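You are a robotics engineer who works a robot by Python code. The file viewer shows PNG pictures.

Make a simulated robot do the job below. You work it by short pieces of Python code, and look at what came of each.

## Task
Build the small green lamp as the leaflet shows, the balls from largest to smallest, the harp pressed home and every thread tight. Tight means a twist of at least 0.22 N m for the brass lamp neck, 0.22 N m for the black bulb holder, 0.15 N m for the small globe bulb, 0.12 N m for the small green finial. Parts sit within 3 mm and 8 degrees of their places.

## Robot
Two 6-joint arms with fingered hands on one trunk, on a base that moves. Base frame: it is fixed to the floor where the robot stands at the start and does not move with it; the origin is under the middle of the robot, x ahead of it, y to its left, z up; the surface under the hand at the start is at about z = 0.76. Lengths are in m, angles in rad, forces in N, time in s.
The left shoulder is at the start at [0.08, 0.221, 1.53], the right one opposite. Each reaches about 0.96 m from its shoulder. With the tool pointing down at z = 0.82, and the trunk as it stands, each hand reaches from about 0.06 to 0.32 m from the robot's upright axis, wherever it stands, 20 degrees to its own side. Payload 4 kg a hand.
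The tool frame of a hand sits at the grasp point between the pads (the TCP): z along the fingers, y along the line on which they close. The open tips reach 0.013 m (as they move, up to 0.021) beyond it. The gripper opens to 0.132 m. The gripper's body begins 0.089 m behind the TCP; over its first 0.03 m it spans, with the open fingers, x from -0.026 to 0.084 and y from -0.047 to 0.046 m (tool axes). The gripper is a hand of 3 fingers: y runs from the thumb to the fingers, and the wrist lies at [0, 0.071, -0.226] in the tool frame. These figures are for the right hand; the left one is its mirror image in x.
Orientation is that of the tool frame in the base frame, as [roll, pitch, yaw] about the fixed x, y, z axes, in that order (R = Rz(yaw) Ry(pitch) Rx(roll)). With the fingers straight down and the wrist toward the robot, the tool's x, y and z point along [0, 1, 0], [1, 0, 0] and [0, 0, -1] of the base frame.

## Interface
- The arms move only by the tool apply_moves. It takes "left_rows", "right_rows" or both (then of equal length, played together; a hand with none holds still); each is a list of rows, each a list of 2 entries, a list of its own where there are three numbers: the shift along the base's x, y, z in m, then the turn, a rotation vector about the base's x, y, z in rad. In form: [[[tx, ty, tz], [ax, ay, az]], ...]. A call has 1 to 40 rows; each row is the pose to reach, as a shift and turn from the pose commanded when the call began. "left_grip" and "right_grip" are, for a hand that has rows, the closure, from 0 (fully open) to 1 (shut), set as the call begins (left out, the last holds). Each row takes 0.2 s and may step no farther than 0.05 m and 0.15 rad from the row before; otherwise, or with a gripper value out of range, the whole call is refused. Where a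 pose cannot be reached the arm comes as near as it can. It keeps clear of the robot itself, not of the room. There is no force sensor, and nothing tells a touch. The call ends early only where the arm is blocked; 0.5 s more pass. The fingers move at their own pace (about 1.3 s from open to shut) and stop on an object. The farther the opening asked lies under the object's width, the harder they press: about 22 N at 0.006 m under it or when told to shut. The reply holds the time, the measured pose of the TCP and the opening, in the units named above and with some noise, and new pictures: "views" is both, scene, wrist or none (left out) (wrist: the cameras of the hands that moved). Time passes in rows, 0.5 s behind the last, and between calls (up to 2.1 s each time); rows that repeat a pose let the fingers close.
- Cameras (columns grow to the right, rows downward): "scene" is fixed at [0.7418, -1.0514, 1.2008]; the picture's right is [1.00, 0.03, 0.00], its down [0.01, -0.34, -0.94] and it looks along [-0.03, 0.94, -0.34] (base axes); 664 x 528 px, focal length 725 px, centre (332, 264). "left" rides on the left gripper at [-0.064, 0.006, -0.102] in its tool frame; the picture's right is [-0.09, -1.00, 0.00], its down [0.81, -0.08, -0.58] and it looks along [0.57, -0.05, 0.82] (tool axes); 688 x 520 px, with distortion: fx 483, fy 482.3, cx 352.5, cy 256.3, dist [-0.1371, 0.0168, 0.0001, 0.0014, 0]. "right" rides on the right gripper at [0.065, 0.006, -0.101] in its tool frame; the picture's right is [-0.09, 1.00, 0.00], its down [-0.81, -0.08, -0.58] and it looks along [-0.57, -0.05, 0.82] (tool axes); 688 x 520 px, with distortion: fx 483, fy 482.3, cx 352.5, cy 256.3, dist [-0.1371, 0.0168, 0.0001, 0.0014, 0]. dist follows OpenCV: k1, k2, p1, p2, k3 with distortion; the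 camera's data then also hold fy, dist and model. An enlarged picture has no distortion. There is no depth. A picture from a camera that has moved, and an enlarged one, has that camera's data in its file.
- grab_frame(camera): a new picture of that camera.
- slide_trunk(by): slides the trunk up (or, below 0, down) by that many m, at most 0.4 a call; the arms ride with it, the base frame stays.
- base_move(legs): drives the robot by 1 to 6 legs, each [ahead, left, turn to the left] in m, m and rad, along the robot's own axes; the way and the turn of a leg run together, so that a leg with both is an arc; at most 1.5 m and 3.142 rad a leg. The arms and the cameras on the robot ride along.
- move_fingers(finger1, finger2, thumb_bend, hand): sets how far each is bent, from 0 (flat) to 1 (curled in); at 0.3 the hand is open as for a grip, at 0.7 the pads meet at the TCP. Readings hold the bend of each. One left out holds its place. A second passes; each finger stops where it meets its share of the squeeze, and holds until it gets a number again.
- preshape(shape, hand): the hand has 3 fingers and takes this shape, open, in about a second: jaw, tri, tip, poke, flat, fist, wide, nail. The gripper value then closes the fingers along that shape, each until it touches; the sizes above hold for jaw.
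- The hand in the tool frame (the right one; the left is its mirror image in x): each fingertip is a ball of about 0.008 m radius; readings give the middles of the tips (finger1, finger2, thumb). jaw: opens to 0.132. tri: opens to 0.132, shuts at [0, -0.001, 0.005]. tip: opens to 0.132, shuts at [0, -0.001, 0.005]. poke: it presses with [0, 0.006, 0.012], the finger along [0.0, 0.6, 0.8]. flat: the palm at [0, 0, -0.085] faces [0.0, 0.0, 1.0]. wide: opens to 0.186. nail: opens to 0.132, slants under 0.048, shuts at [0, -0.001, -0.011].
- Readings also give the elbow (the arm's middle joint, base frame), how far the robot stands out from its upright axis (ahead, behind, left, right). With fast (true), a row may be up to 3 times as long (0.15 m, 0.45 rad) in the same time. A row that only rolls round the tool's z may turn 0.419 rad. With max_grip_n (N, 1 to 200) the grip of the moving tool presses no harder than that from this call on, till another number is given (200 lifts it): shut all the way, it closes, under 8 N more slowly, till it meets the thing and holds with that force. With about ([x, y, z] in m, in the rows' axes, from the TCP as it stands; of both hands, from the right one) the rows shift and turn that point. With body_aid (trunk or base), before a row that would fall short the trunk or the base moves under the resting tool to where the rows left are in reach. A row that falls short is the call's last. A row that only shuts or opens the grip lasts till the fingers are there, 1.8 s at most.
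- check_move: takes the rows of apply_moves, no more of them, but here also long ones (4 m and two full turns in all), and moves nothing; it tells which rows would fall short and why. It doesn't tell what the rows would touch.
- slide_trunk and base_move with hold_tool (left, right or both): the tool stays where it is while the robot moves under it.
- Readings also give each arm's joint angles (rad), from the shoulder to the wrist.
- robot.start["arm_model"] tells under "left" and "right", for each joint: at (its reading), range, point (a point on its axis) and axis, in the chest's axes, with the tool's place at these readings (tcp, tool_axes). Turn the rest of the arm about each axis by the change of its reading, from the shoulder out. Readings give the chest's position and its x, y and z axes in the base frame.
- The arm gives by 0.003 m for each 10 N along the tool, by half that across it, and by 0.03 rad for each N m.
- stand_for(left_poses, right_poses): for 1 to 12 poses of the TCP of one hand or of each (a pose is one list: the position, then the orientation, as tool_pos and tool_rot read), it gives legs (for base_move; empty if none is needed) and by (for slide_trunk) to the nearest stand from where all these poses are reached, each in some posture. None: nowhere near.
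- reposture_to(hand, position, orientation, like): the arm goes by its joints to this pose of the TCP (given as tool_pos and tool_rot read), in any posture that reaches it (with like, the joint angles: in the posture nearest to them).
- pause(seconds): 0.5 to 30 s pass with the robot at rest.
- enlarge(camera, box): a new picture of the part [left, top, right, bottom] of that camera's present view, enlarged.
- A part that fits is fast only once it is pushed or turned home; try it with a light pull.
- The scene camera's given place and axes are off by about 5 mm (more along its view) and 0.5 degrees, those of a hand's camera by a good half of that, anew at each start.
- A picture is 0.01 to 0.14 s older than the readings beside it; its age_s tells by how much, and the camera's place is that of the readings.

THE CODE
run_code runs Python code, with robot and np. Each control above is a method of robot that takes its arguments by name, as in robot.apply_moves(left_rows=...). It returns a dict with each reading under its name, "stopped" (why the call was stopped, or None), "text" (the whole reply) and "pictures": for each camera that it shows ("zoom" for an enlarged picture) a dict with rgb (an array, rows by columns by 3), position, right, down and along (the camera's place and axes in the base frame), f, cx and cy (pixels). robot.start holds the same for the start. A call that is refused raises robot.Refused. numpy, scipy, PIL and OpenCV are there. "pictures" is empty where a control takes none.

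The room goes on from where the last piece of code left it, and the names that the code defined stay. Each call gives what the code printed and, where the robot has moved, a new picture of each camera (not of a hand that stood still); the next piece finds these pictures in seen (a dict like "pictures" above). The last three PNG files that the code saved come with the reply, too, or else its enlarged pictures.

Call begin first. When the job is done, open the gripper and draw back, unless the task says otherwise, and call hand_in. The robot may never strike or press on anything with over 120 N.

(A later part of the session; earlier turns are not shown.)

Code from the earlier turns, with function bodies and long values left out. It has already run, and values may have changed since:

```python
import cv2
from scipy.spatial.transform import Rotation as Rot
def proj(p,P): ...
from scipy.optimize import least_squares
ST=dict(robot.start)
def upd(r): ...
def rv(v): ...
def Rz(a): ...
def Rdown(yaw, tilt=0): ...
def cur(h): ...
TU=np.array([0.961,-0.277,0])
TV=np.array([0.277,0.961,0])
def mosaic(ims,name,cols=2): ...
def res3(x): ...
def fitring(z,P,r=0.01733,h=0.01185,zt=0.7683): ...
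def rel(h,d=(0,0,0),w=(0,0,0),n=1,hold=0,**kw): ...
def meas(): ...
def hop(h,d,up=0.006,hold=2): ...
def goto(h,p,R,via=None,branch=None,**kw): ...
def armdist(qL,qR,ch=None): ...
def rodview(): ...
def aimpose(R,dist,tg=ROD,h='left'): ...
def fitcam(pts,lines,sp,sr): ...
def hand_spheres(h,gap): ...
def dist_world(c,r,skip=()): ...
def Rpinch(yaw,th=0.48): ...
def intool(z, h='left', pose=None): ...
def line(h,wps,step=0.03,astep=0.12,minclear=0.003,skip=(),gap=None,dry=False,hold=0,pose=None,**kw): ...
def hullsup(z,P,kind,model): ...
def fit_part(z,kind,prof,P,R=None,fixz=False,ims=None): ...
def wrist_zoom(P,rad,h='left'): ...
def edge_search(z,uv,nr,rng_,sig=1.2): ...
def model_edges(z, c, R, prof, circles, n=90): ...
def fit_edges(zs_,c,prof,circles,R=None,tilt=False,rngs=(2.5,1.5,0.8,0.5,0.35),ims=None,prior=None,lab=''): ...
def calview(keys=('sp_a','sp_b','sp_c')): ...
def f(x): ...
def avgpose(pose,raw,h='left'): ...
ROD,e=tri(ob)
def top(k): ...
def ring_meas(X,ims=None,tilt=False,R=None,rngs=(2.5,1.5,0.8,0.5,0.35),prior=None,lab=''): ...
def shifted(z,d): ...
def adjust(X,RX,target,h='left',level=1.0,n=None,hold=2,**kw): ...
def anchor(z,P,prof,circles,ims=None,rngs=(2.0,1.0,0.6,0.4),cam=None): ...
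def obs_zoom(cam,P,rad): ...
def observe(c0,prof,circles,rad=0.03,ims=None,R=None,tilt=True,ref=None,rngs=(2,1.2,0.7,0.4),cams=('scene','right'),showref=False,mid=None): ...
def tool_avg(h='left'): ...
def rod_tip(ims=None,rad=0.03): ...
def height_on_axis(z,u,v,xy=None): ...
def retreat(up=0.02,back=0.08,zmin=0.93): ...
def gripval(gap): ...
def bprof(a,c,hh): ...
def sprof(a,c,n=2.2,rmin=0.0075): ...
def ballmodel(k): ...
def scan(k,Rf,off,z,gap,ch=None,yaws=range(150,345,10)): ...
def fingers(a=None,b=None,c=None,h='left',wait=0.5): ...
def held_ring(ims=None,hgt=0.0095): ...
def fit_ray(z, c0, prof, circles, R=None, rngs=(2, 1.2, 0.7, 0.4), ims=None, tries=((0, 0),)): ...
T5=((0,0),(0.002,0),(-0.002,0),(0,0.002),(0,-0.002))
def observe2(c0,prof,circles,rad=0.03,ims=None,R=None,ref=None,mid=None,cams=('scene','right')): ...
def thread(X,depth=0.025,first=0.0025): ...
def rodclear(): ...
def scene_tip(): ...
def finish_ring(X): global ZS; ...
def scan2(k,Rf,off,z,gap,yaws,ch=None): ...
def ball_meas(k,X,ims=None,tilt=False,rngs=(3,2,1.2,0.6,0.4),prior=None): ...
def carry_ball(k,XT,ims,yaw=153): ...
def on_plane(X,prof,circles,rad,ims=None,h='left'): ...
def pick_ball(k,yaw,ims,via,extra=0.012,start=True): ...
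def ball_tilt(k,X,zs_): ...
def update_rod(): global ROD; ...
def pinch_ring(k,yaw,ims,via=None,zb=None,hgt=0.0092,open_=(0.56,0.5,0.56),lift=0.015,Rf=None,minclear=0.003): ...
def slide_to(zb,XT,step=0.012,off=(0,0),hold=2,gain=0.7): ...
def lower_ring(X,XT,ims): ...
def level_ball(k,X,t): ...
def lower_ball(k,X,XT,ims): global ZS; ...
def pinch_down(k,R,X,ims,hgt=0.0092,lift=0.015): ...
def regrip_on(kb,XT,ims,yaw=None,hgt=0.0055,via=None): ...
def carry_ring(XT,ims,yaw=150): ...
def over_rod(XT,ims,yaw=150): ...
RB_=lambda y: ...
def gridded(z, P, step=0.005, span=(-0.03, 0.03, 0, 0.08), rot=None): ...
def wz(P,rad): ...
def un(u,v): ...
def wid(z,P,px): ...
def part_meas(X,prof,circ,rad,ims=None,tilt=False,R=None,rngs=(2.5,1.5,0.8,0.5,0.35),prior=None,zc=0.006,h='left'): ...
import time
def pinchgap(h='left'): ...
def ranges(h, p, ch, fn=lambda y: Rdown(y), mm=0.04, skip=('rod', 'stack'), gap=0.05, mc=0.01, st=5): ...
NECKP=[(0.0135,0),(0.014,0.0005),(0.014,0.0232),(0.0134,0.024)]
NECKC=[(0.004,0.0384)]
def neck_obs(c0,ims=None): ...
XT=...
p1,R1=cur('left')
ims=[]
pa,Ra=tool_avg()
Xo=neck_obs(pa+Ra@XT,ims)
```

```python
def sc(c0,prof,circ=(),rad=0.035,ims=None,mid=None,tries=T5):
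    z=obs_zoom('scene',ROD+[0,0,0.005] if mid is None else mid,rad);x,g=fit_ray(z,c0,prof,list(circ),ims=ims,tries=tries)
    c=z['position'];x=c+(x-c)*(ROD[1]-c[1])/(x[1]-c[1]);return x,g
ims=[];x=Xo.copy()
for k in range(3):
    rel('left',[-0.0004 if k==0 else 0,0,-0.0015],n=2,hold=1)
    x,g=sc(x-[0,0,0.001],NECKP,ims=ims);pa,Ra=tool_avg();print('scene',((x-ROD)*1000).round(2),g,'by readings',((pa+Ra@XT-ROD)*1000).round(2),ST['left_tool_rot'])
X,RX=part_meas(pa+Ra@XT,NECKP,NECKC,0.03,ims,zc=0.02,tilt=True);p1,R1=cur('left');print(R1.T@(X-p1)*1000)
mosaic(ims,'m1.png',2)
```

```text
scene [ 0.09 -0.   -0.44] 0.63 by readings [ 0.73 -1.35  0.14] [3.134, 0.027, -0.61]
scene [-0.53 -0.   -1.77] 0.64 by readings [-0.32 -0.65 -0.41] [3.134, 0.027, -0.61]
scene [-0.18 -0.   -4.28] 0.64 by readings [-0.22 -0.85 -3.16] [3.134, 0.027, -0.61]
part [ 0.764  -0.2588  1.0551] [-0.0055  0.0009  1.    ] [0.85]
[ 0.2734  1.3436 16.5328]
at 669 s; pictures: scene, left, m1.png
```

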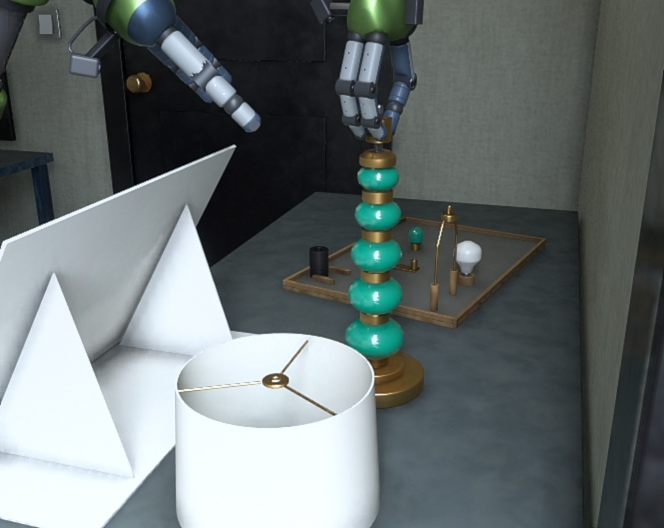

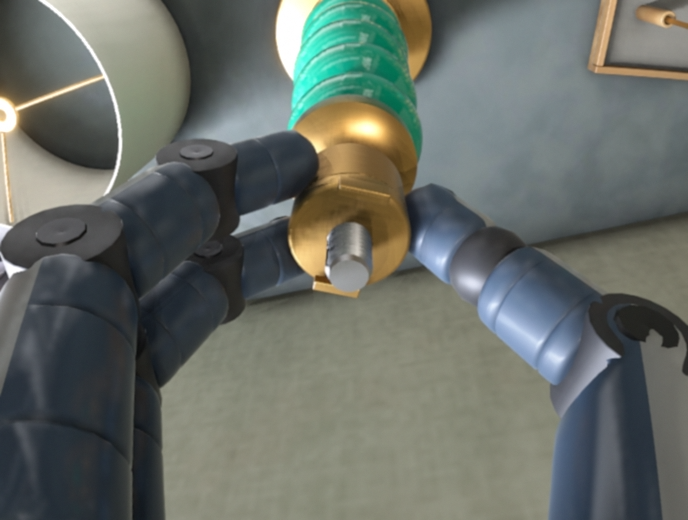

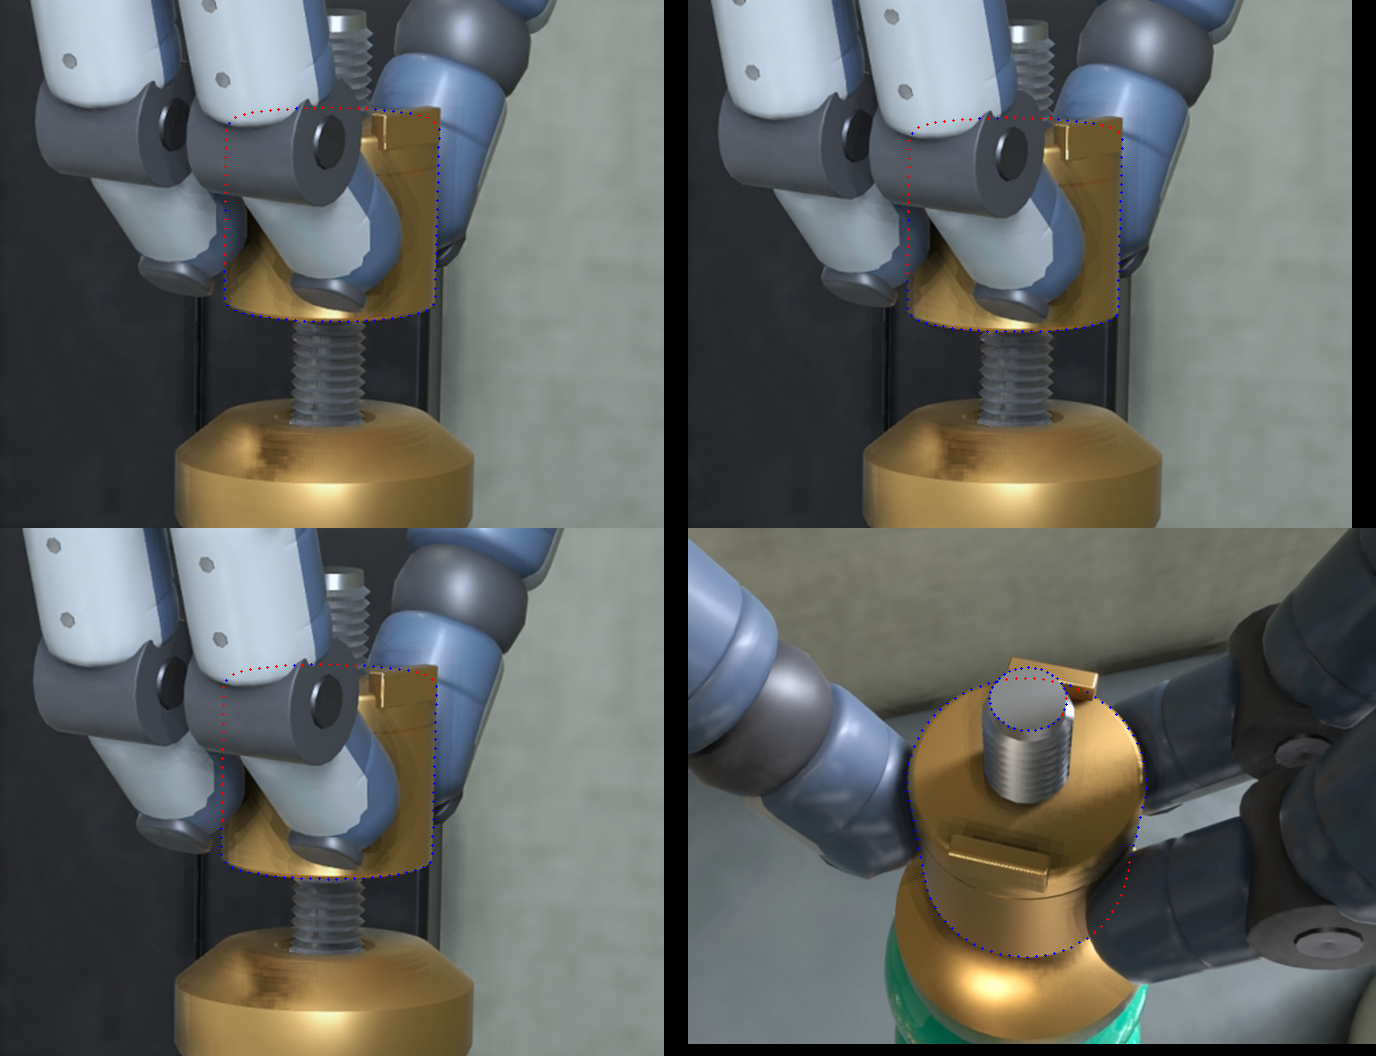

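```python
ims=[];cmd=-3.7
for k in range(6):
    rel('left',[0,0,-0.0015],n=2,hold=1);cmd-=1.5
    x,g=sc(x-[0,0,0.001],NECKP,ims=ims);pa,Ra=tool_avg();print('cmd',cmd,'scene',((x-ROD)*1000).round(2),g,'by readings',((pa+Ra@XT-ROD)*1000).round(2),ST['left_tool_rot'])
    if (x-ROD)[2]*1000-cmd>1.0: break
X,RX=part_meas(pa+Ra@XT,NECKP,NECKC,0.03,ims,zc=0.02,tilt=True);p1,R1=cur('left');print(R1.T@(X-p1)*1000)
mosaic(ims[-2:],'m1.png',2)
```

```text
cmd -5.2 scene [ 0.12 -0.   -5.02] 0.64 by readings [ 0.28 -0.6  -4.46] [3.134, 0.027, -0.61]
cmd -6.7 scene [-0.04 -0.   -6.09] 0.66 by readings [ 0.13 -0.7  -5.16] [3.134, 0.027, -0.61]
cmd -8.2 scene [-0.3  -0.   -8.06] 0.66 by readings [-0.81 -0.57 -7.36] [3.134, 0.027, -0.609]
cmd -9.7 scene [ 0.06 -0.   -9.24] 0.64 by readings [ 0.33 -0.75 -8.11] [3.134, 0.027, -0.61]
cmd -11.2 scene [  0.09  -0.   -10.89] 0.66 by readings [ 0.24 -0.17 -9.81] [3.134, 0.027, -0.609]
cmd -12.7 scene [  0.09  -0.   -10.9 ] 0.67 by readings [  0.35  -0.13 -10.11] [3.138, 0.027, -0.612]
part [ 0.7642 -0.2582  1.0481] [-0.0101 -0.0005  0.9999] [0.83]
[ 0.166   0.9919 16.4342]
at 674 s; pictures: scene, left, m1.png
```

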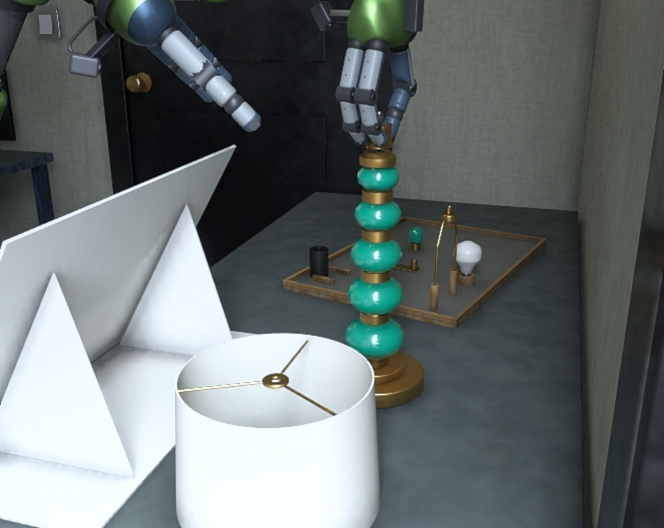

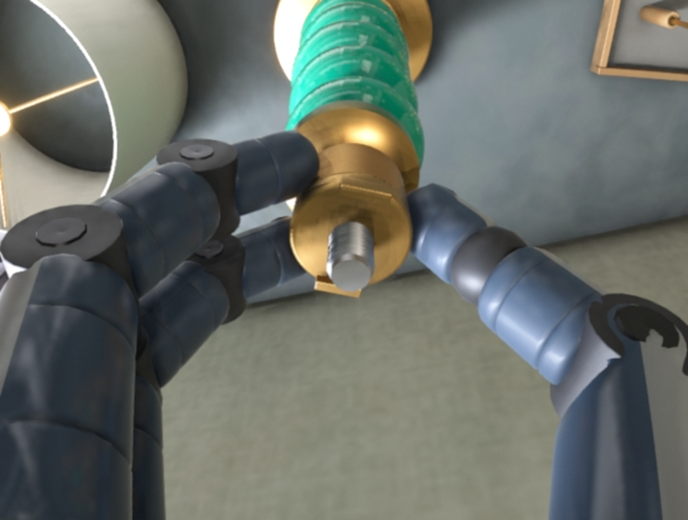

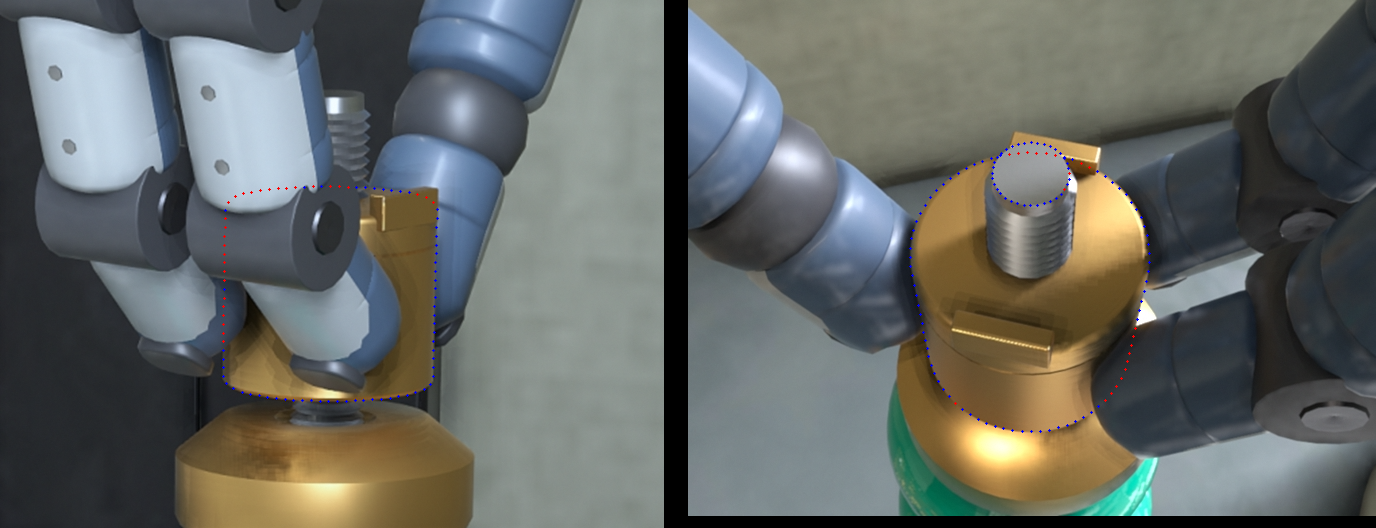

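```python
p1,R1=cur('left');XT=R1.T@(X-p1)
rel('left',[0,0,-0.0002],w=[0,0,-np.radians(80)],n=12,hold=2,about=(R1@XT).tolist())
ims=[];x,g=sc(x,NECKP,ims=ims);pa,Ra=tool_avg();print('scene',((x-ROD)*1000).round(2),g,'by readings',((pa+Ra@XT-ROD)*1000).round(2),ST['left_tool_rot'],ST['left_finger_gap'])
X,RX=part_meas(pa+Ra@XT,NECKP,NECKC,0.03,ims,zc=0.02,tilt=True);p1,R1=cur('left');print(R1.T@(X-p1)*1000)
mosaic(ims[-2:],'m1.png',2)
```

```text
scene [  0.09  -0.   -11.24] 0.7 by readings [  0.52   0.82 -10.19] [3.133, 0.025, -2.008] 0.02
part [ 0.7647 -0.2575  1.0488] [0.0023 0.0089 1.    ] [0.79]
[ 0.1264  1.1284 16.1095]
at 677 s; pictures: scene, left, m1.png
```

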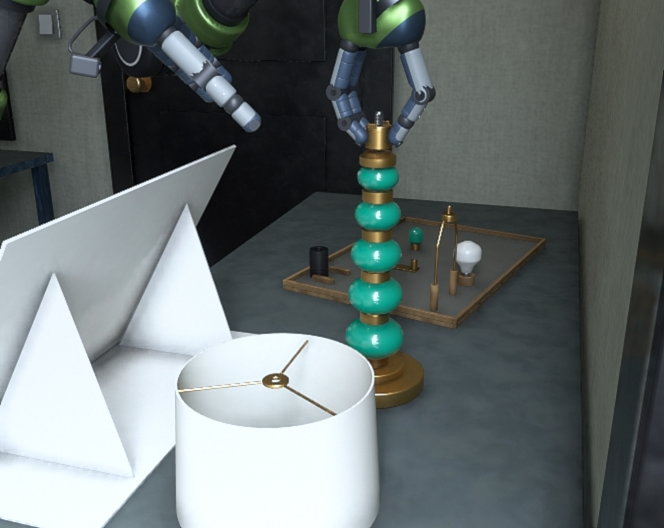

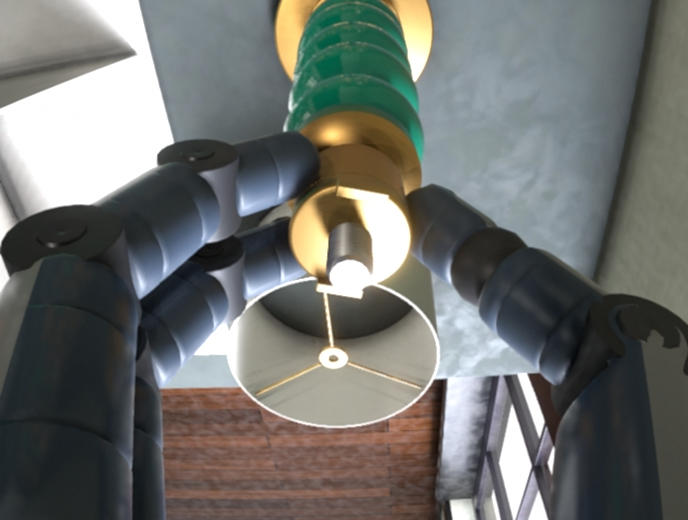

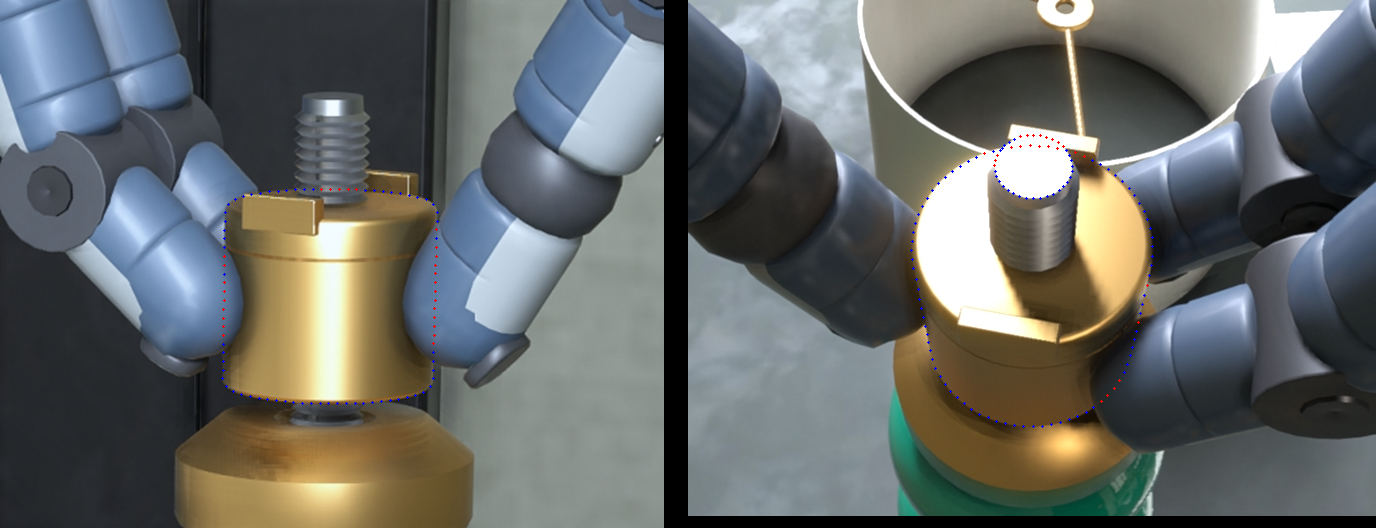

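```python
def yaw_of(R): return np.degrees(np.arctan2(R[1,1],R[0,1]))%360
def regrip(X,yaw,GT,gap,prof,circ,rad,zc,h='left',tol=0.0009,ims=None,prior=None):
    # open, swing back about the part's axis to yaw, and centre the part (at X) on GT in the tool frame
    p,R1=cur(h);R=Rdown(np.radians(yaw));a=X-p
    w=Rot.from_matrix(R@R1.T).as_rotvec();d=R@((R1.T@a)-GT);n=max(2,int(np.ceil(np.linalg.norm(w)/0.14)))
    rows=[[[0,0,0],[0,0,0]]]*2+[[(d*i/n).tolist(),(w*i/n).tolist()] for i in range(1,n+1)]
    r=upd(robot.apply_moves(**{h+'_rows':rows+[rows[-1]],h+'_grip':gripval(gap)},about=a.tolist()));assert not r['stopped'],r['stopped']
    for k in range(3):
        p,R1=cur(h);z=wrist_zoom(X+[0,0,zc],rad,h);Xm,_,inl=fit_edges(z,p+R1@GT,prof,circ,ims=ims,prior=prior);e=R1.T@(Xm-p)-GT
        assert inl[0]>0.45 and np.linalg.norm(e)<0.005,(inl,e)
        if np.linalg.norm(e[:2])<tol and abs(e[2])<0.002: break
        rel(h,R1@e*0.7,hold=1)
    print('grip off',(e*1000).round(1),inl,k,end=' ');return Xm
def twist(deg,GT,pitch,force,h='left',close=True,astep=0.12,press=0.0,hold=1):
    p,R1=cur(h);n=max(2,int(np.ceil(np.radians(abs(deg))/astep)))
    rows=([[[0,0,0],[0,0,0]]]*2 if close else [])+[[[0,0,-pitch*deg/360*i/n-press*min(1,2*i/n)],[0,0,-np.radians(deg)*i/n]] for i in range(1,n+1)]
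    r=upd(robot.apply_moves(**{h+'_rows':rows+[rows[-1]]*hold,h+'_grip':1.0},about=(R1@GT).tolist(),max_grip_n=force));assert not r['stopped'],r['stopped']
    p,R2=cur(h);lag=np.radians(deg)+Rot.from_matrix(R2@R1.T).as_rotvec()[2];print('lag %.4f gap %.4f'%(lag,ST[h+'_finger_gap']),end=' ');return lag
GTN=np.array([0.0001,0.0013,0.0175])
ims=[]
for k in range(2):
    Xn=np.r_[ROD[:2],x[2]+0.0008]
    Xm=regrip(Xn,235,GTN,0.04,NECKP,NECKC,0.03,0.02)
    twist(80,GTN,0.0015,10)
    x,g=sc(x,NECKP,ims=ims);print('scene',((x-ROD)*1000).round(2),g,ST['t'])
mosaic(ims,'m1.png',2)
```

```text
grip off [ 0.2 -0.6 -1.8] [0.77] 0 lag -0.0007 gap 0.0187 scene [  0.11  -0.   -11.57] 0.72 684.5
grip off [-0.1 -0.1 -0.3] [0.9] 2 lag 0.0022 gap 0.0189 scene [  0.07  -0.   -11.88] 0.8 693.5
at 694 s; pictures: scene, m1.png
```

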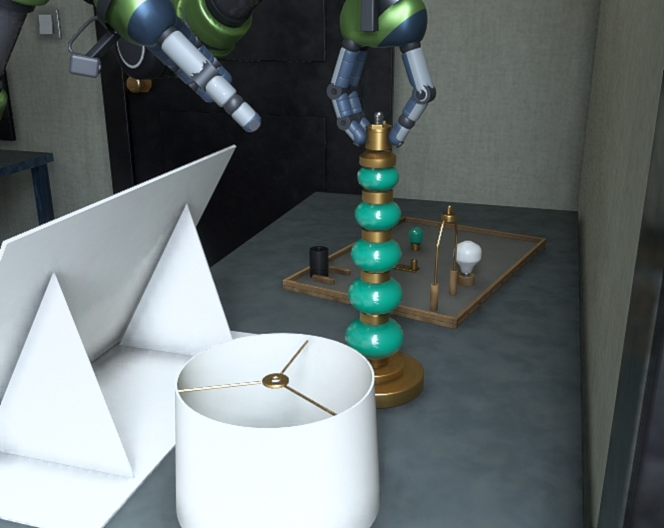

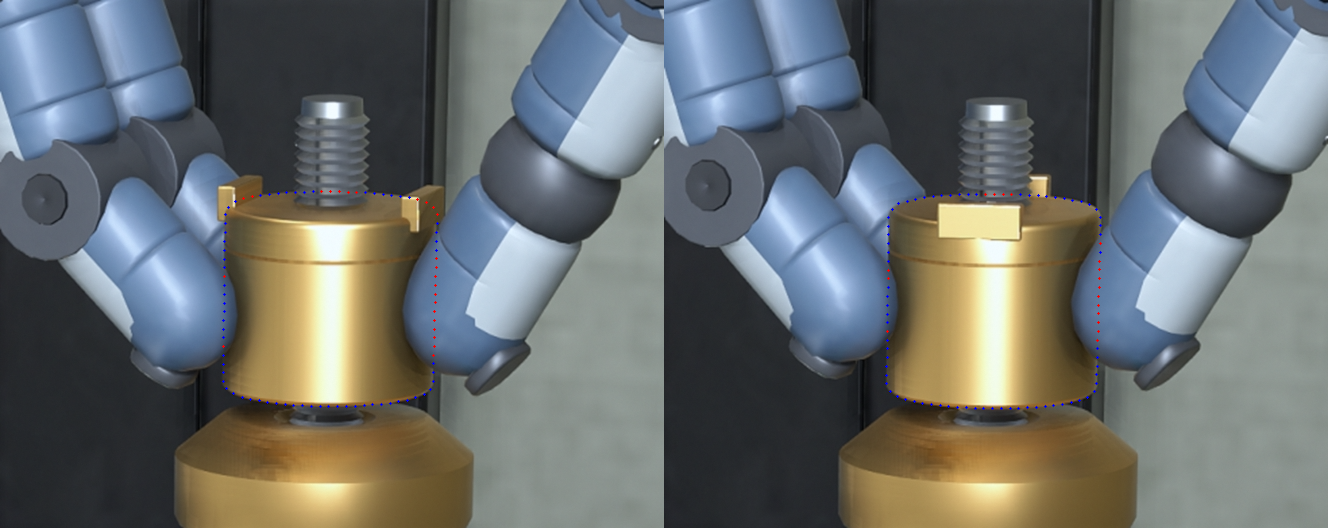

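```python
ims=[];t0=time.time()
for k in range(9):
    Xn=np.r_[ROD[:2],x[2]+0.0008]
    Xm=regrip(Xn,235,GTN,0.04,NECKP,NECKC,0.03,0.02)
    twist(80,GTN,0.0015,10);x0=x
    x,g=sc(x,NECKP,ims=ims);print('scene',((x-ROD)*1000).round(2),g,ST['t'])
    if not 0.00018<x0[2]-x[2]<0.0005 or (x-ROD)[2]<-0.0146: break
print(time.time()-t0)
mosaic(ims[-2:],'m1.png',2)
```

```text
grip off [0.4 0.7 0.2] [0.8] 0 lag 0.0013 gap 0.0201 scene [  0.09  -0.   -12.19] 0.69 701.2
grip off [-0.   0.2 -0.9] [0.89] 1 lag 0.0023 gap 0.0191 scene [  0.03   0.   -12.51] 0.72 709.9
grip off [-0.2 -0.6  1. ] [0.9] 1 lag -0.0037 gap 0.0206 scene [  0.05  -0.   -12.85] 0.67 718.9
grip off [-0.2 -0.2  0.1] [0.9] 1 lag 0.0033 gap 0.0214 scene [  0.05  -0.   -13.18] 0.8 727.7
grip off [ 0.6 -0.7  0.8] [0.89] 1 lag -0.0007 gap 0.0212 scene [  0.11  -0.   -13.47] 0.71 736.0
grip off [ 0.6 -0.6 -0.8] [0.77] 0 lag -0.0027 gap 0.0207 scene [  0.1   -0.   -13.79] 0.67 744.5
grip off [-0.4 -0.3  0.9] [0.9] 0 lag -0.0047 gap 0.0213 scene [  0.08  -0.   -14.1 ] 0.74 752.3
grip off [ 0.1 -0.8 -0.6] [0.81] 1 lag 0.0033 gap 0.0201 scene [  0.08  -0.   -14.18] 0.77 760.9
217.2523992061615
at 761 s; pictures: scene, m1.png
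```

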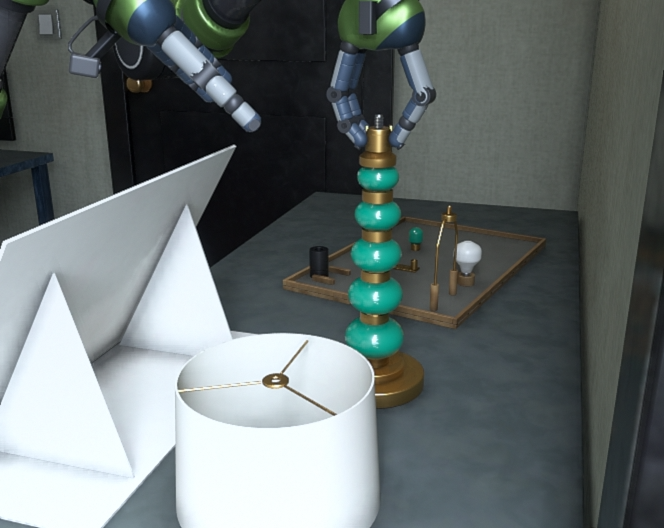

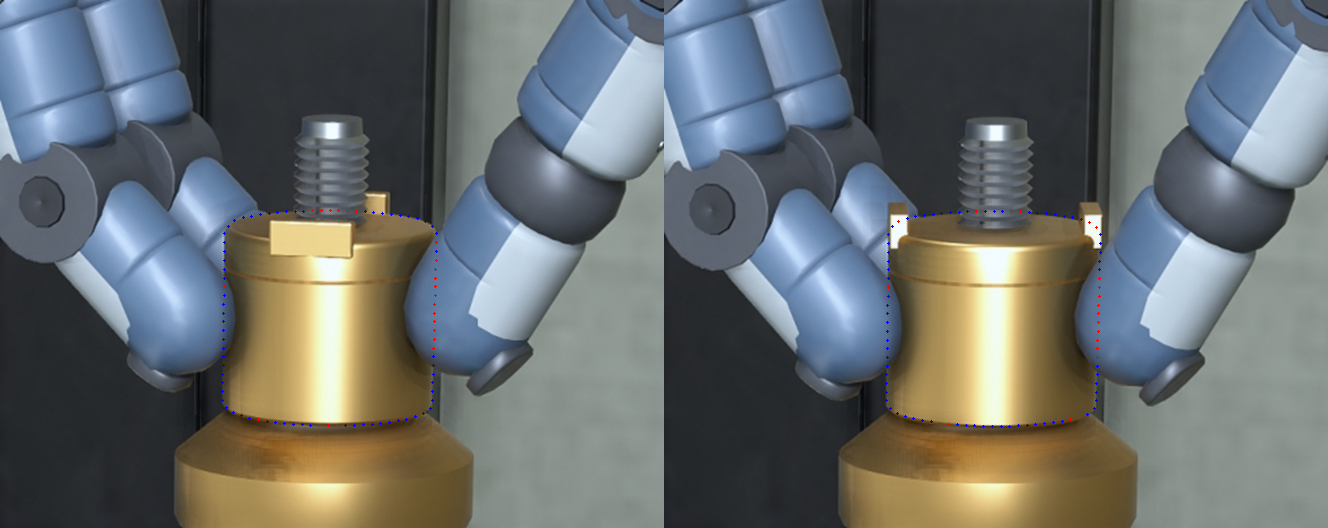

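```python
def top_edge(z,P,half=0.002,rng=0.0015):
    # height of a top edge near P, from the vertical gradient
    uv=proj(z,P);s=z['f']/((P-z['position'])@z['along']);g=cv2.GaussianBlur(z['rgb'].astype(np.float32),(0,0),1.0)
    u0,u1=int(uv[0]-half*s),int(uv[0]+half*s);v0,v1=int(uv[1]-rng*s),int(uv[1]+rng*s)
    col=g[v0:v1+1,u0:u1+1].mean(1);d=np.abs(np.diff(col,axis=0)).sum(1);k=int(np.argmax(d>0.6*d.max()))
    while k+1<len(d) and d[k+1]>d[k]: k+=1
    k=min(max(k,1),len(d)-2);f=0.5*(d[k-1]-d[k+1])/(d[k-1]-2*d[k]+d[k+1]);v=v0+k+f+0.5
    return P[2]-(v-uv[1])/s/0.985
def stud(zb,ims=None):
    z=obs_zoom('scene',ROD+[0,0,0.005],0.035)
    if ims is not None: ims.append(z['rgb'])
    return top_edge(z,np.r_[ROD[0],ROD[1]+0.004,zb+0.0384])-0.0384
ims=[];zb=stud(ROD[2]-0.0144,ims);print((zb-ROD[2])*1000)
for k in range(2):
    Xm=regrip(np.r_[ROD[:2],zb+0.0008],235,GTN,0.04,NECKP,NECKC,0.03,0.02)
    twist(80,GTN,0.0015,6);z0=zb
    zb=stud(zb,ims);print('scene %.2f'%((zb-ROD[2])*1000),ST['t'])
    if not 0.00022<z0-zb<0.0005: break
mosaic(ims,'m1.png',2)
```

```text
-16.011628525624655
grip off [-0.4  0.2 -0.6] [0.91] 1 lag -0.0077 gap 0.0203 scene -16.03 769.3
at 769 s; pictures: scene, m1.png
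```

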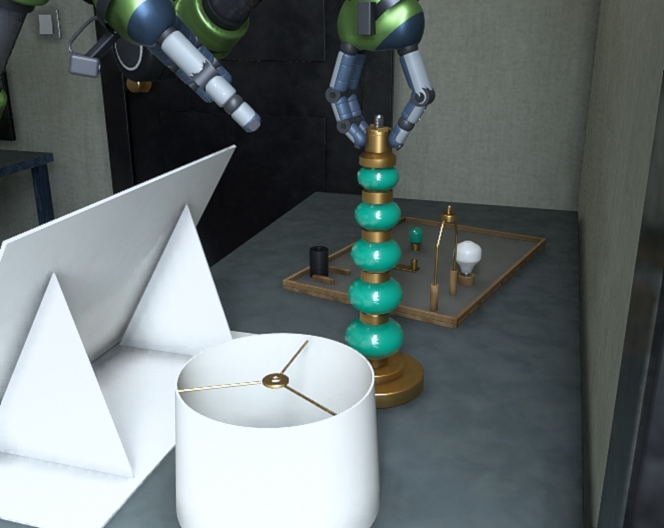

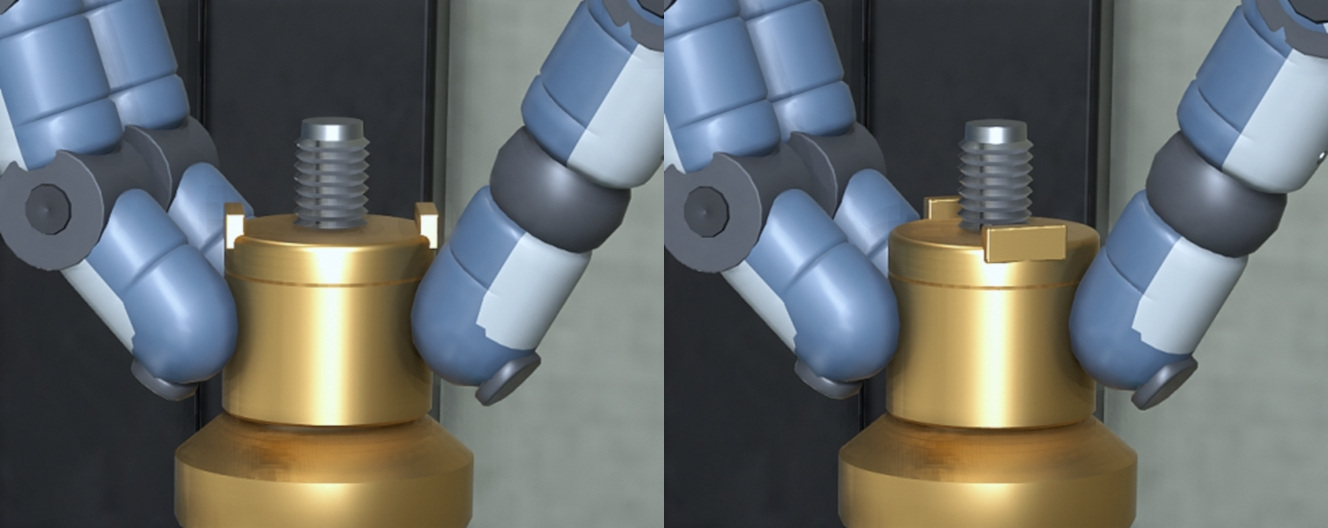

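```python
from scipy.ndimage import map_coordinates
def grads(z,s=1.0):
    g=cv2.GaussianBlur(z['rgb'].astype(np.float32),(0,0),s);return cv2.Sobel(g,cv2.CV_32F,1,0)/8,cv2.Sobel(g,cv2.CV_32F,0,1)/8
def wire_score(z,G_,segs,n=12,cap=12):
    S=np.array(segs);t=np.linspace(0.1,0.9,n)[None,:,None];P=S[:,:1]*(1-t)+S[:,1:]*t
    uv=proj(z,P.reshape(-1,3));a=proj(z,S[:,0]);b=proj(z,S[:,1]);d=b-a;L=np.linalg.norm(d,axis=1);d=np.repeat(d/np.maximum(L,1e-6)[:,None],n,0)
    v=0
    for c in range(3):
        gx=map_coordinates(G_[0][:,:,c],[uv[:,1],uv[:,0]],order=1);gy=map_coordinates(G_[1][:,:,c],[uv[:,1],uv[:,0]],order=1);v=v+np.abs(gx*d[:,1]-gy*d[:,0])/3
    return np.tanh(v/cap).mean()
def rib_segs(X,a,r0=0.0113,r1=0.0138,hl=0.0053,z0=0.0226,z1=0.027,vert=True,top=True):
    S=[]
    for s in(1,-1):
        C=[(r0,-hl),(r1,-hl),(r1,hl),(r0,hl)]
        for i in range(4):
            x,y=C[i];x2,y2=C[(i+1)%4]
            if top: S.append([[s*x,s*y,z1],[s*x2,s*y2,z1]])
            if vert: S.append([[s*x,s*y,z0+0.001],[s*x,s*y,z1]])
    return X+np.array(S)@Rz(a).T
def rib_angle(z,X,ims=None,**kw):
    G_=grads(z);A=np.radians(np.arange(0,180,1.0));best=(0,)
    for dz in(-0.0008,-0.0004,0,0.0004,0.0008):
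        s=[wire_score(z,G_,rib_segs(X+[0,0,dz],a,**kw)) for a in A];k=int(np.argmax(s))
        if s[k]>best[0]: best=(s[k],A[k],dz)
    from scipy.optimize import minimize
    f=lambda x:-wire_score(z,G_,rib_segs(X+np.array(z['right'])*x[1]/1000+[0,0,x[2]/1000],np.radians(x[0]),**kw))
    r=minimize(f,[np.degrees(best[1]),0,best[2]*1000],method='Nelder-Mead',options=dict(initial_simplex=np.array([np.degrees(best[1]),0,best[2]*1000])+np.vstack([np.zeros(3),np.diag([1,0.2,0.2])])))
    if ims is not None:
        im=z['rgb'].copy()
        for a,b in rib_segs(X+np.array(z['right'])*r.x[1]/1000+[0,0,r.x[2]/1000],np.radians(r.x[0]),**kw): cv2.line(im,tuple(np.round(proj(z,a)).astype(int).tolist()),tuple(np.round(proj(z,b)).astype(int).tolist()),(255,0,0),1)
        ims.append(im)
    return r.x.round(2),round(-r.fun,2)
def stud_px(im):
    g=cv2.GaussianBlur(im.astype(np.float32),(0,0),0.8)[100:140,320:345].mean((1,2));d=np.diff(g);k=int(np.argmax(d>4))
    while d[k+1]>d[k]: k+=1
    return 100+k+0.5*(d[k-1]-d[k+1])/(d[k-1]-2*d[k]+d[k+1])
print([stud_px(i) for i in ims])
ims=[];z=obs_zoom('scene',ROD+[0,0,0.005],0.035);print(rib_angle(z,ROD-[0,0,0.0147],ims))
z=wrist_zoom(ROD+[0,0,0.005],0.025);p1,R1=cur('left');Xw,_,inl=fit_edges(z,p1+R1@GTN,NECKP,NECKC);print(Xw-ROD,inl,rib_angle(z,Xw,ims,vert=False))
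mosaic(ims,'m1.png',2)
```

```text
[np.float32(116.12495), np.float32(118.2617)]
(array([105.26,   0.09,  -0.46]), np.float64(0.53))
[-0.0001  0.0009 -0.0137] [0.82] (array([105.81,  -0.1 ,  -0.25]), np.float64(0.86))
at 769 s; pictures: m1.png
```

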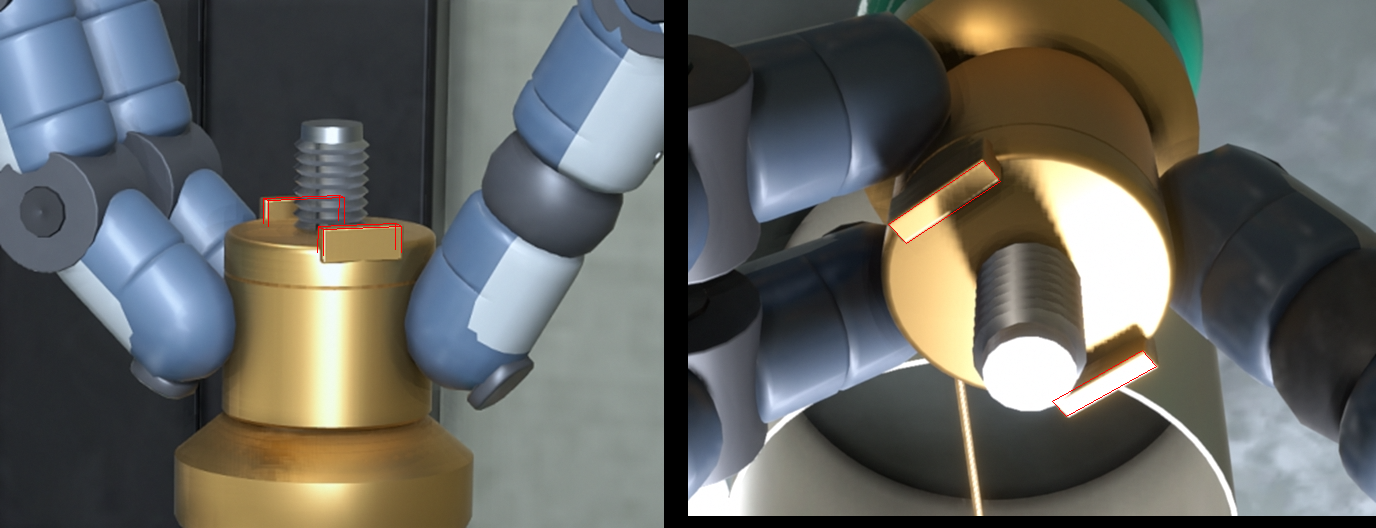

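```python
def neck_state(ims=None):
    z=obs_zoom('scene',ROD+[0,0,0.005],0.035);sp=stud_px(z['rgb'])
    if ims is not None: ims.append(z['rgb'])
    zw=wrist_zoom(ROD+[0,0,0.005],0.025);p1,R1=cur('left');Xw,_,inl=fit_edges(zw,p1+R1@GTN,NECKP,NECKC);a,s=rib_angle(zw,Xw,None,vert=False)
    print('stud px %.2f rib %.1f (%.2f) hand %.2f'%(sp,a[0],s,yaw_of(R1)),ST['left_tool_rot']);return a[0],sp
ims=[];a=105.8
for k in range(3):
    Xm=regrip(np.r_[ROD[:2],ROD[2]-0.0142],235,GTN,0.04,NECKP,NECKC,0.03,0.02)
    twist(80,GTN,0.0015,6);a0=a
    a,sp=neck_state(ims);print('turned',(a0-a)%180)
    if (a0-a)%180<70: break
mosaic(ims,'m1.png',2)
```

```text
grip off [ 0.2 -0.3 -0.7] [0.89] 1 lag 0.0033 gap 0.0194 stud px 120.87 rib 27.5 (0.86) hand 155.41 [3.137, 0.0, -2.0]
turned 78.3
grip off [-0.1  0.4  1.5] [0.88] 0 lag -0.0017 gap 0.0192 stud px 123.35 rib 128.8 (0.86) hand 154.78 [-3.132, -0.003, -2.011]
turned 78.74000000000001
grip off [ 0.2 -0.5  0.7] [0.9] 1 lag 0.0003 gap 0.0221 stud px 125.31 rib 65.8 (0.80) hand 155.18 [3.136, 0.002, -2.004]
turned 62.91999999999999
at 795 s; pictures: scene, m1.png
```

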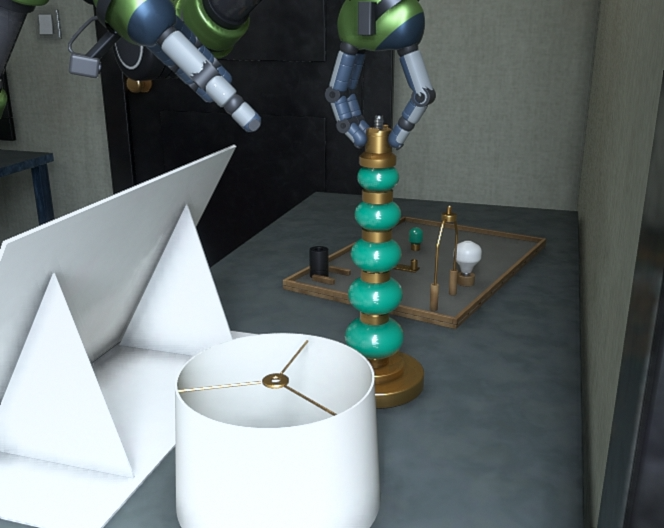

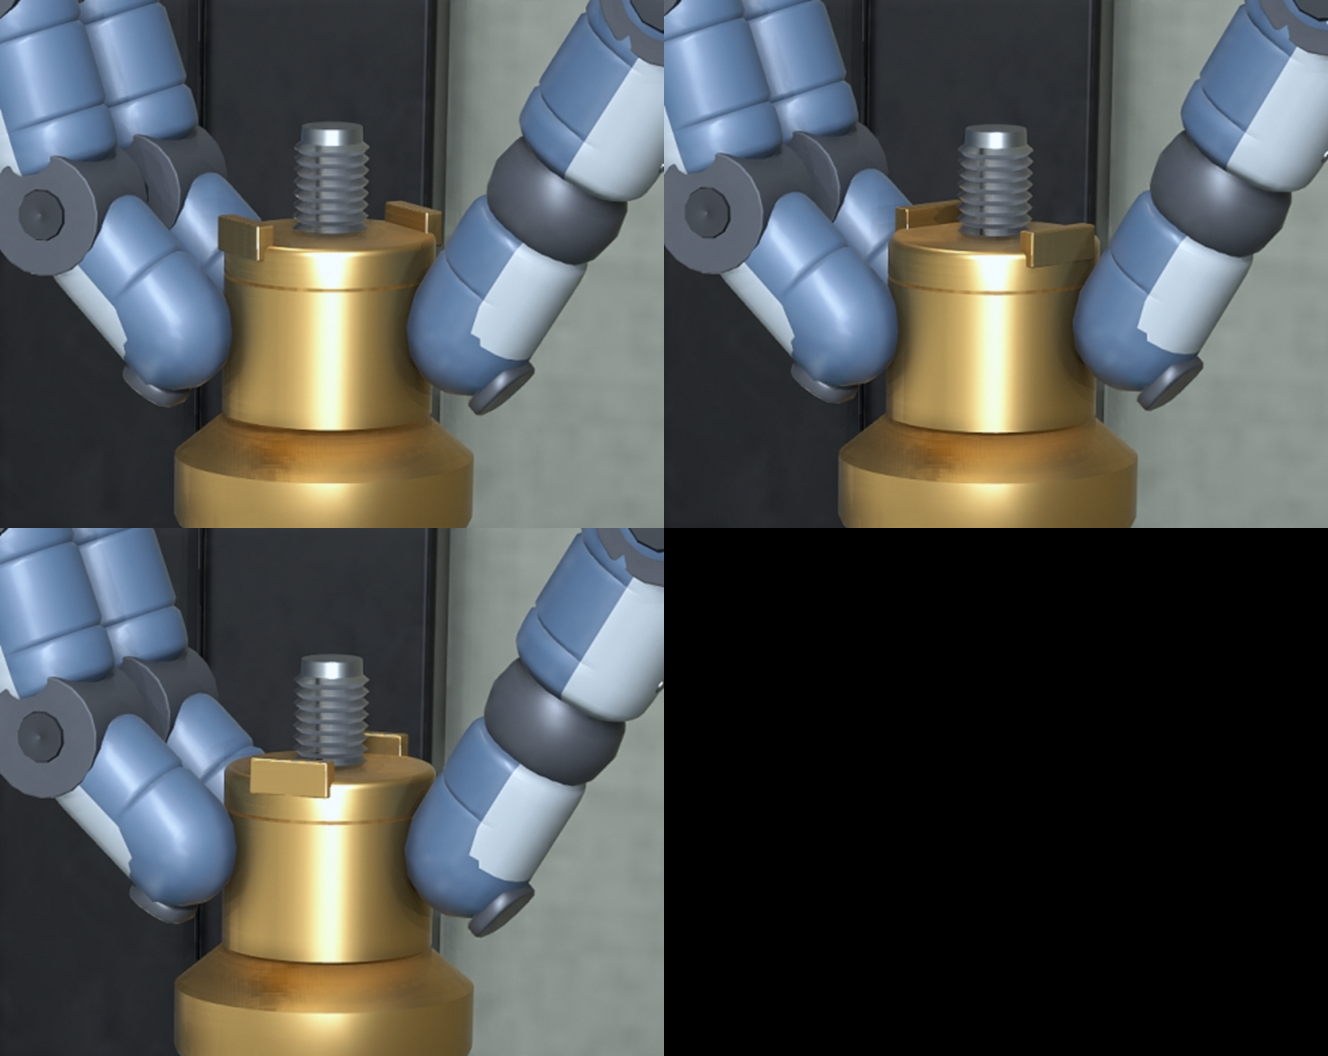

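```python
def camR(h='left'):
    z=robot.grab_frame(camera=h)['pictures'][h];return np.array([z['right'],z['down'],z['along']]).T,z
def spring(h='left',b=0.55):
    A,z0=camR(h);p0,R0=cur(h);q0=np.array(ST[h+'_joint angles'])
    upd(robot.move_fingers(hand=h,finger1=b,finger2=b,thumb_bend=b));upd(robot.pause(seconds=0.6))
    B,z1=camR(h);p1,R1=cur(h)
    w=Rot.from_matrix(B@A.T).as_rotvec()
    print('spring cam',w.round(4),'tool',Rot.from_matrix(R1@R0.T).as_rotvec().round(4),'dp',((p1-p0)*1000).round(1),'dq',np.array(ST[h+'_joint angles'])-q0,'-> %.2f Nm'%(-w[2]/0.03));return z0,z1
print(ST['left_bend'],ST['left_fingertips']);print(camR()[1]['right'])
z0,z1=spring()
a,sp=neck_state()
```

```text
[0.65, 0.65, 0.62] [[-0.0122, 0.0161, 0.005], [0.0118, 0.0165, 0.0058], [0.0007, -0.021, 0.0035]]
[ 0.9426 -0.3339 -0.0042]
spring cam [-0.0004  0.0001 -0.0005] tool [ 0.     0.    -0.002] dp [-0.4 -0.2  0. ] dq [0. 0. 0. 0. 0. 0. 0.] -> 0.02 Nm
stud px 125.24 rib 65.5 (0.77) hand 155.07 [3.136, 0.002, -2.006]
at 797 s; pictures: scene, left, 1605_zoom.png, 1607_zoom.png
```

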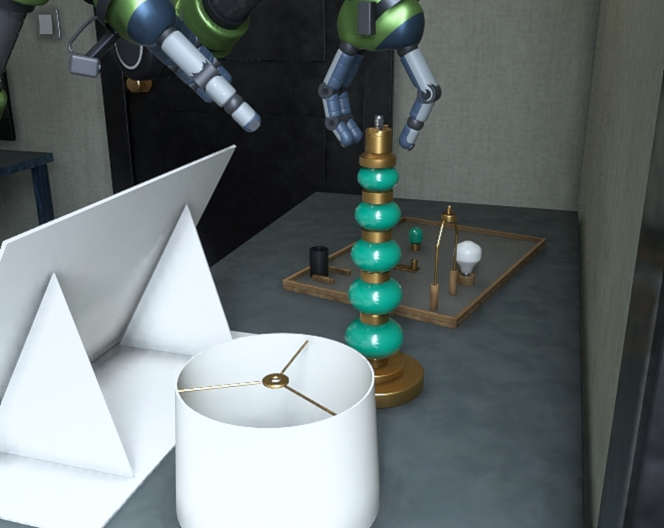

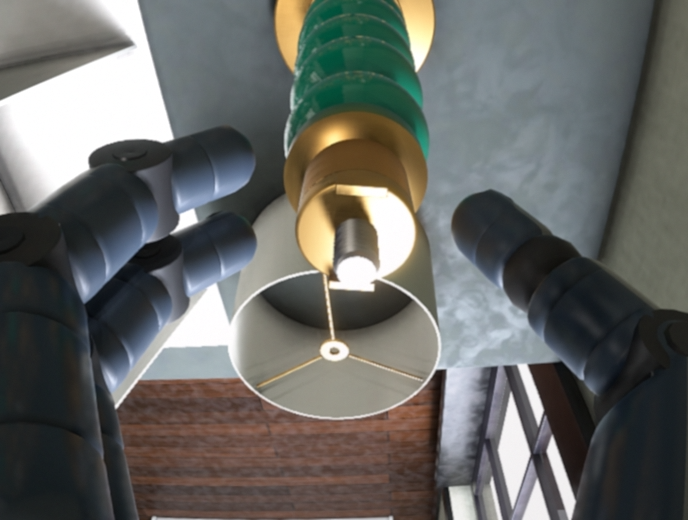

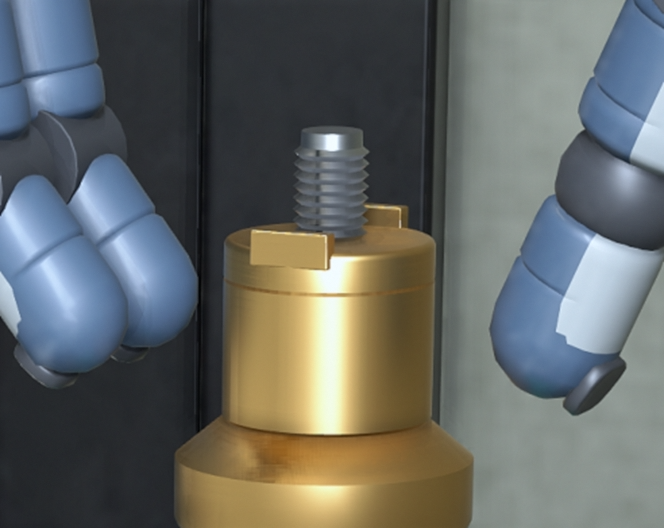

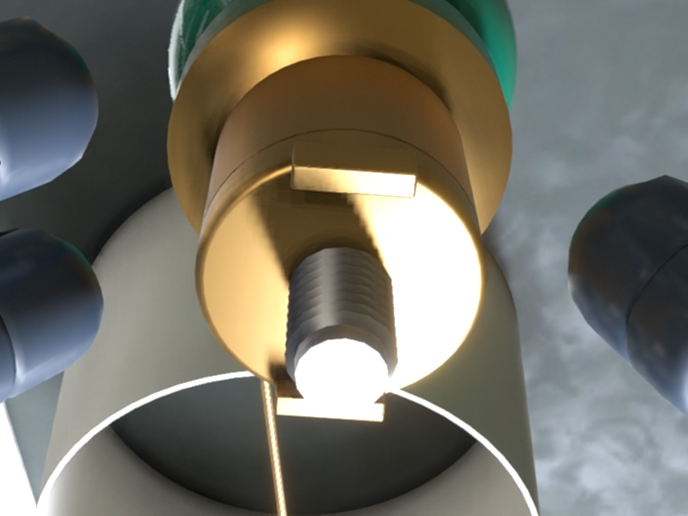

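```python
KM=np.array([[483,0,352.5],[0,482.3,256.3],[0,0,1.]]);DM=np.array([-0.1371,0.0168,0.0001,0.0014,0])
def img_motion(z0,z1,P=None,show=None):
    # camera motion between two raw wrist pictures, from the table, wall and floor behind
    g0=cv2.cvtColor(z0['rgb'],cv2.COLOR_RGB2GRAY).astype(np.float32);g1=cv2.cvtColor(z1['rgb'],cv2.COLOR_RGB2GRAY).astype(np.float32)
    hp=lambda g:np.clip(128+3*(cv2.GaussianBlur(g,(0,0),1.0)-cv2.GaussianBlur(g,(0,0),8)),0,255).astype(np.uint8)
    a,b=hp(g0),hp(g1);pts=cv2.goodFeaturesToTrack(a,500,0.01,7)
    p1_,st,er=cv2.calcOpticalFlowPyrLK(a,b,pts,None,winSize=(17,17),maxLevel=2,criteria=(3,50,0.001));pb,st2,_=cv2.calcOpticalFlowPyrLK(b,a,p1_,None,winSize=(17,17),maxLevel=2,criteria=(3,50,0.001))
    ok=(st[:,0]==1)&(np.linalg.norm(pb-pts,axis=2)[:,0]<0.1);pts,p1_=pts[ok],p1_[ok]
    n0=cv2.undistortPoints(pts,KM,DM)[:,0];n1=cv2.undistortPoints(p1_,KM,DM)[:,0]
    A=np.array([z0['right'],z0['down'],z0['along']]).T;c=np.array(z0['position']);d=np.c_[n0,np.ones(len(n0))]@A.T
    t=np.where(d[:,2]<-0.05,(0.76-c[2])/np.minimum(d[:,2],-0.05),3.0);H=c+d*t[:,None];on=(H@TU>0.42)&(H@TU<1.04)&(H@TV>-0.45)&(H@TV<0.86)
    t=np.where(on,t,np.where(d[:,2]<-0.05,np.minimum(-c[2]/np.minimum(d[:,2],-0.05),3),3.0));tw=np.where(d@TU>0.01,(1.04-c@TU)/np.maximum(d@TU,0.01),9);t=np.minimum(t,tw)
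    # drop what lies near the lamp's axis or on the fingers
    nxy=d[:,:2]/np.linalg.norm(d[:,:2],axis=1)[:,None];v=ROD[:2]-c[:2];miss=np.abs(nxy[:,0]*v[1]-nxy[:,1]*v[0]);s=(nxy@v)/np.linalg.norm(d[:,:2],axis=1);zl=c[2]+s*d[:,2]
    u=pts[:,0];keep=~((miss<0.065)&(zl>0.74)&(zl<(ROD[2]+0.04 if P is None else P)))&~((u[:,0]<255-np.maximum(0,u[:,1]-260)*0.5)&(u[:,1]>110))&~((u[:,0]>400+np.maximum(0,u[:,1]-260)*0.6)&(u[:,1]>170))
    W=(c+d*t[:,None])[keep];n1=n1[keep]
    def f(x):
        q=(W-c-x[3:])@(rv(x[:3])@A);return np.r_[((q[:,:2]/q[:,2:]-n1)*483).ravel(),x[3:]/0.001*0.05]
    r=least_squares(f,np.zeros(6),x_scale=0.001,loss='cauchy',f_scale=0.1);e=np.abs(r.fun[:-3]).reshape(-1,2).max(1)
    if show is not None:
        im=z0['rgb'].copy()
        for p_,e_ in zip(u[keep],e): cv2.circle(im,(int(p_[0]),int(p_[1])),2,(0,0,255) if e_<0.2 else (255,0,0),-1)
        show.append(im)
    return r.x[:3],r.x[3:],(int((e<0.2).sum()),len(e))
ims=[];print(img_motion(z0,z1,show=ims));mosaic(ims,'m1.png',1)
for k in range(3):
    A,za=camR();B,zb_=camR();print(Rot.from_matrix(B@A.T).as_rotvec().round(4),img_motion(za,zb_))
```

```text
(array([-0.0005,  0.0003, -0.0003]), array([-0.0004, -0.0002,  0.0001]), (108, 135))
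[-0.  0.  0.] (array([-0.    ,  0.    , -0.0001]), array([ 0., -0., -0.]), (167, 175))
[-0.  0.  0.] (array([-0.    ,  0.    , -0.0001]), array([-0.,  0., -0.]), (158, 168))
[-0.  0.  0.] (array([-0.    ,  0.0001, -0.0001]), array([ 0.,  0., -0.]), (171, 171))
at 797 s; pictures: m1.png
```

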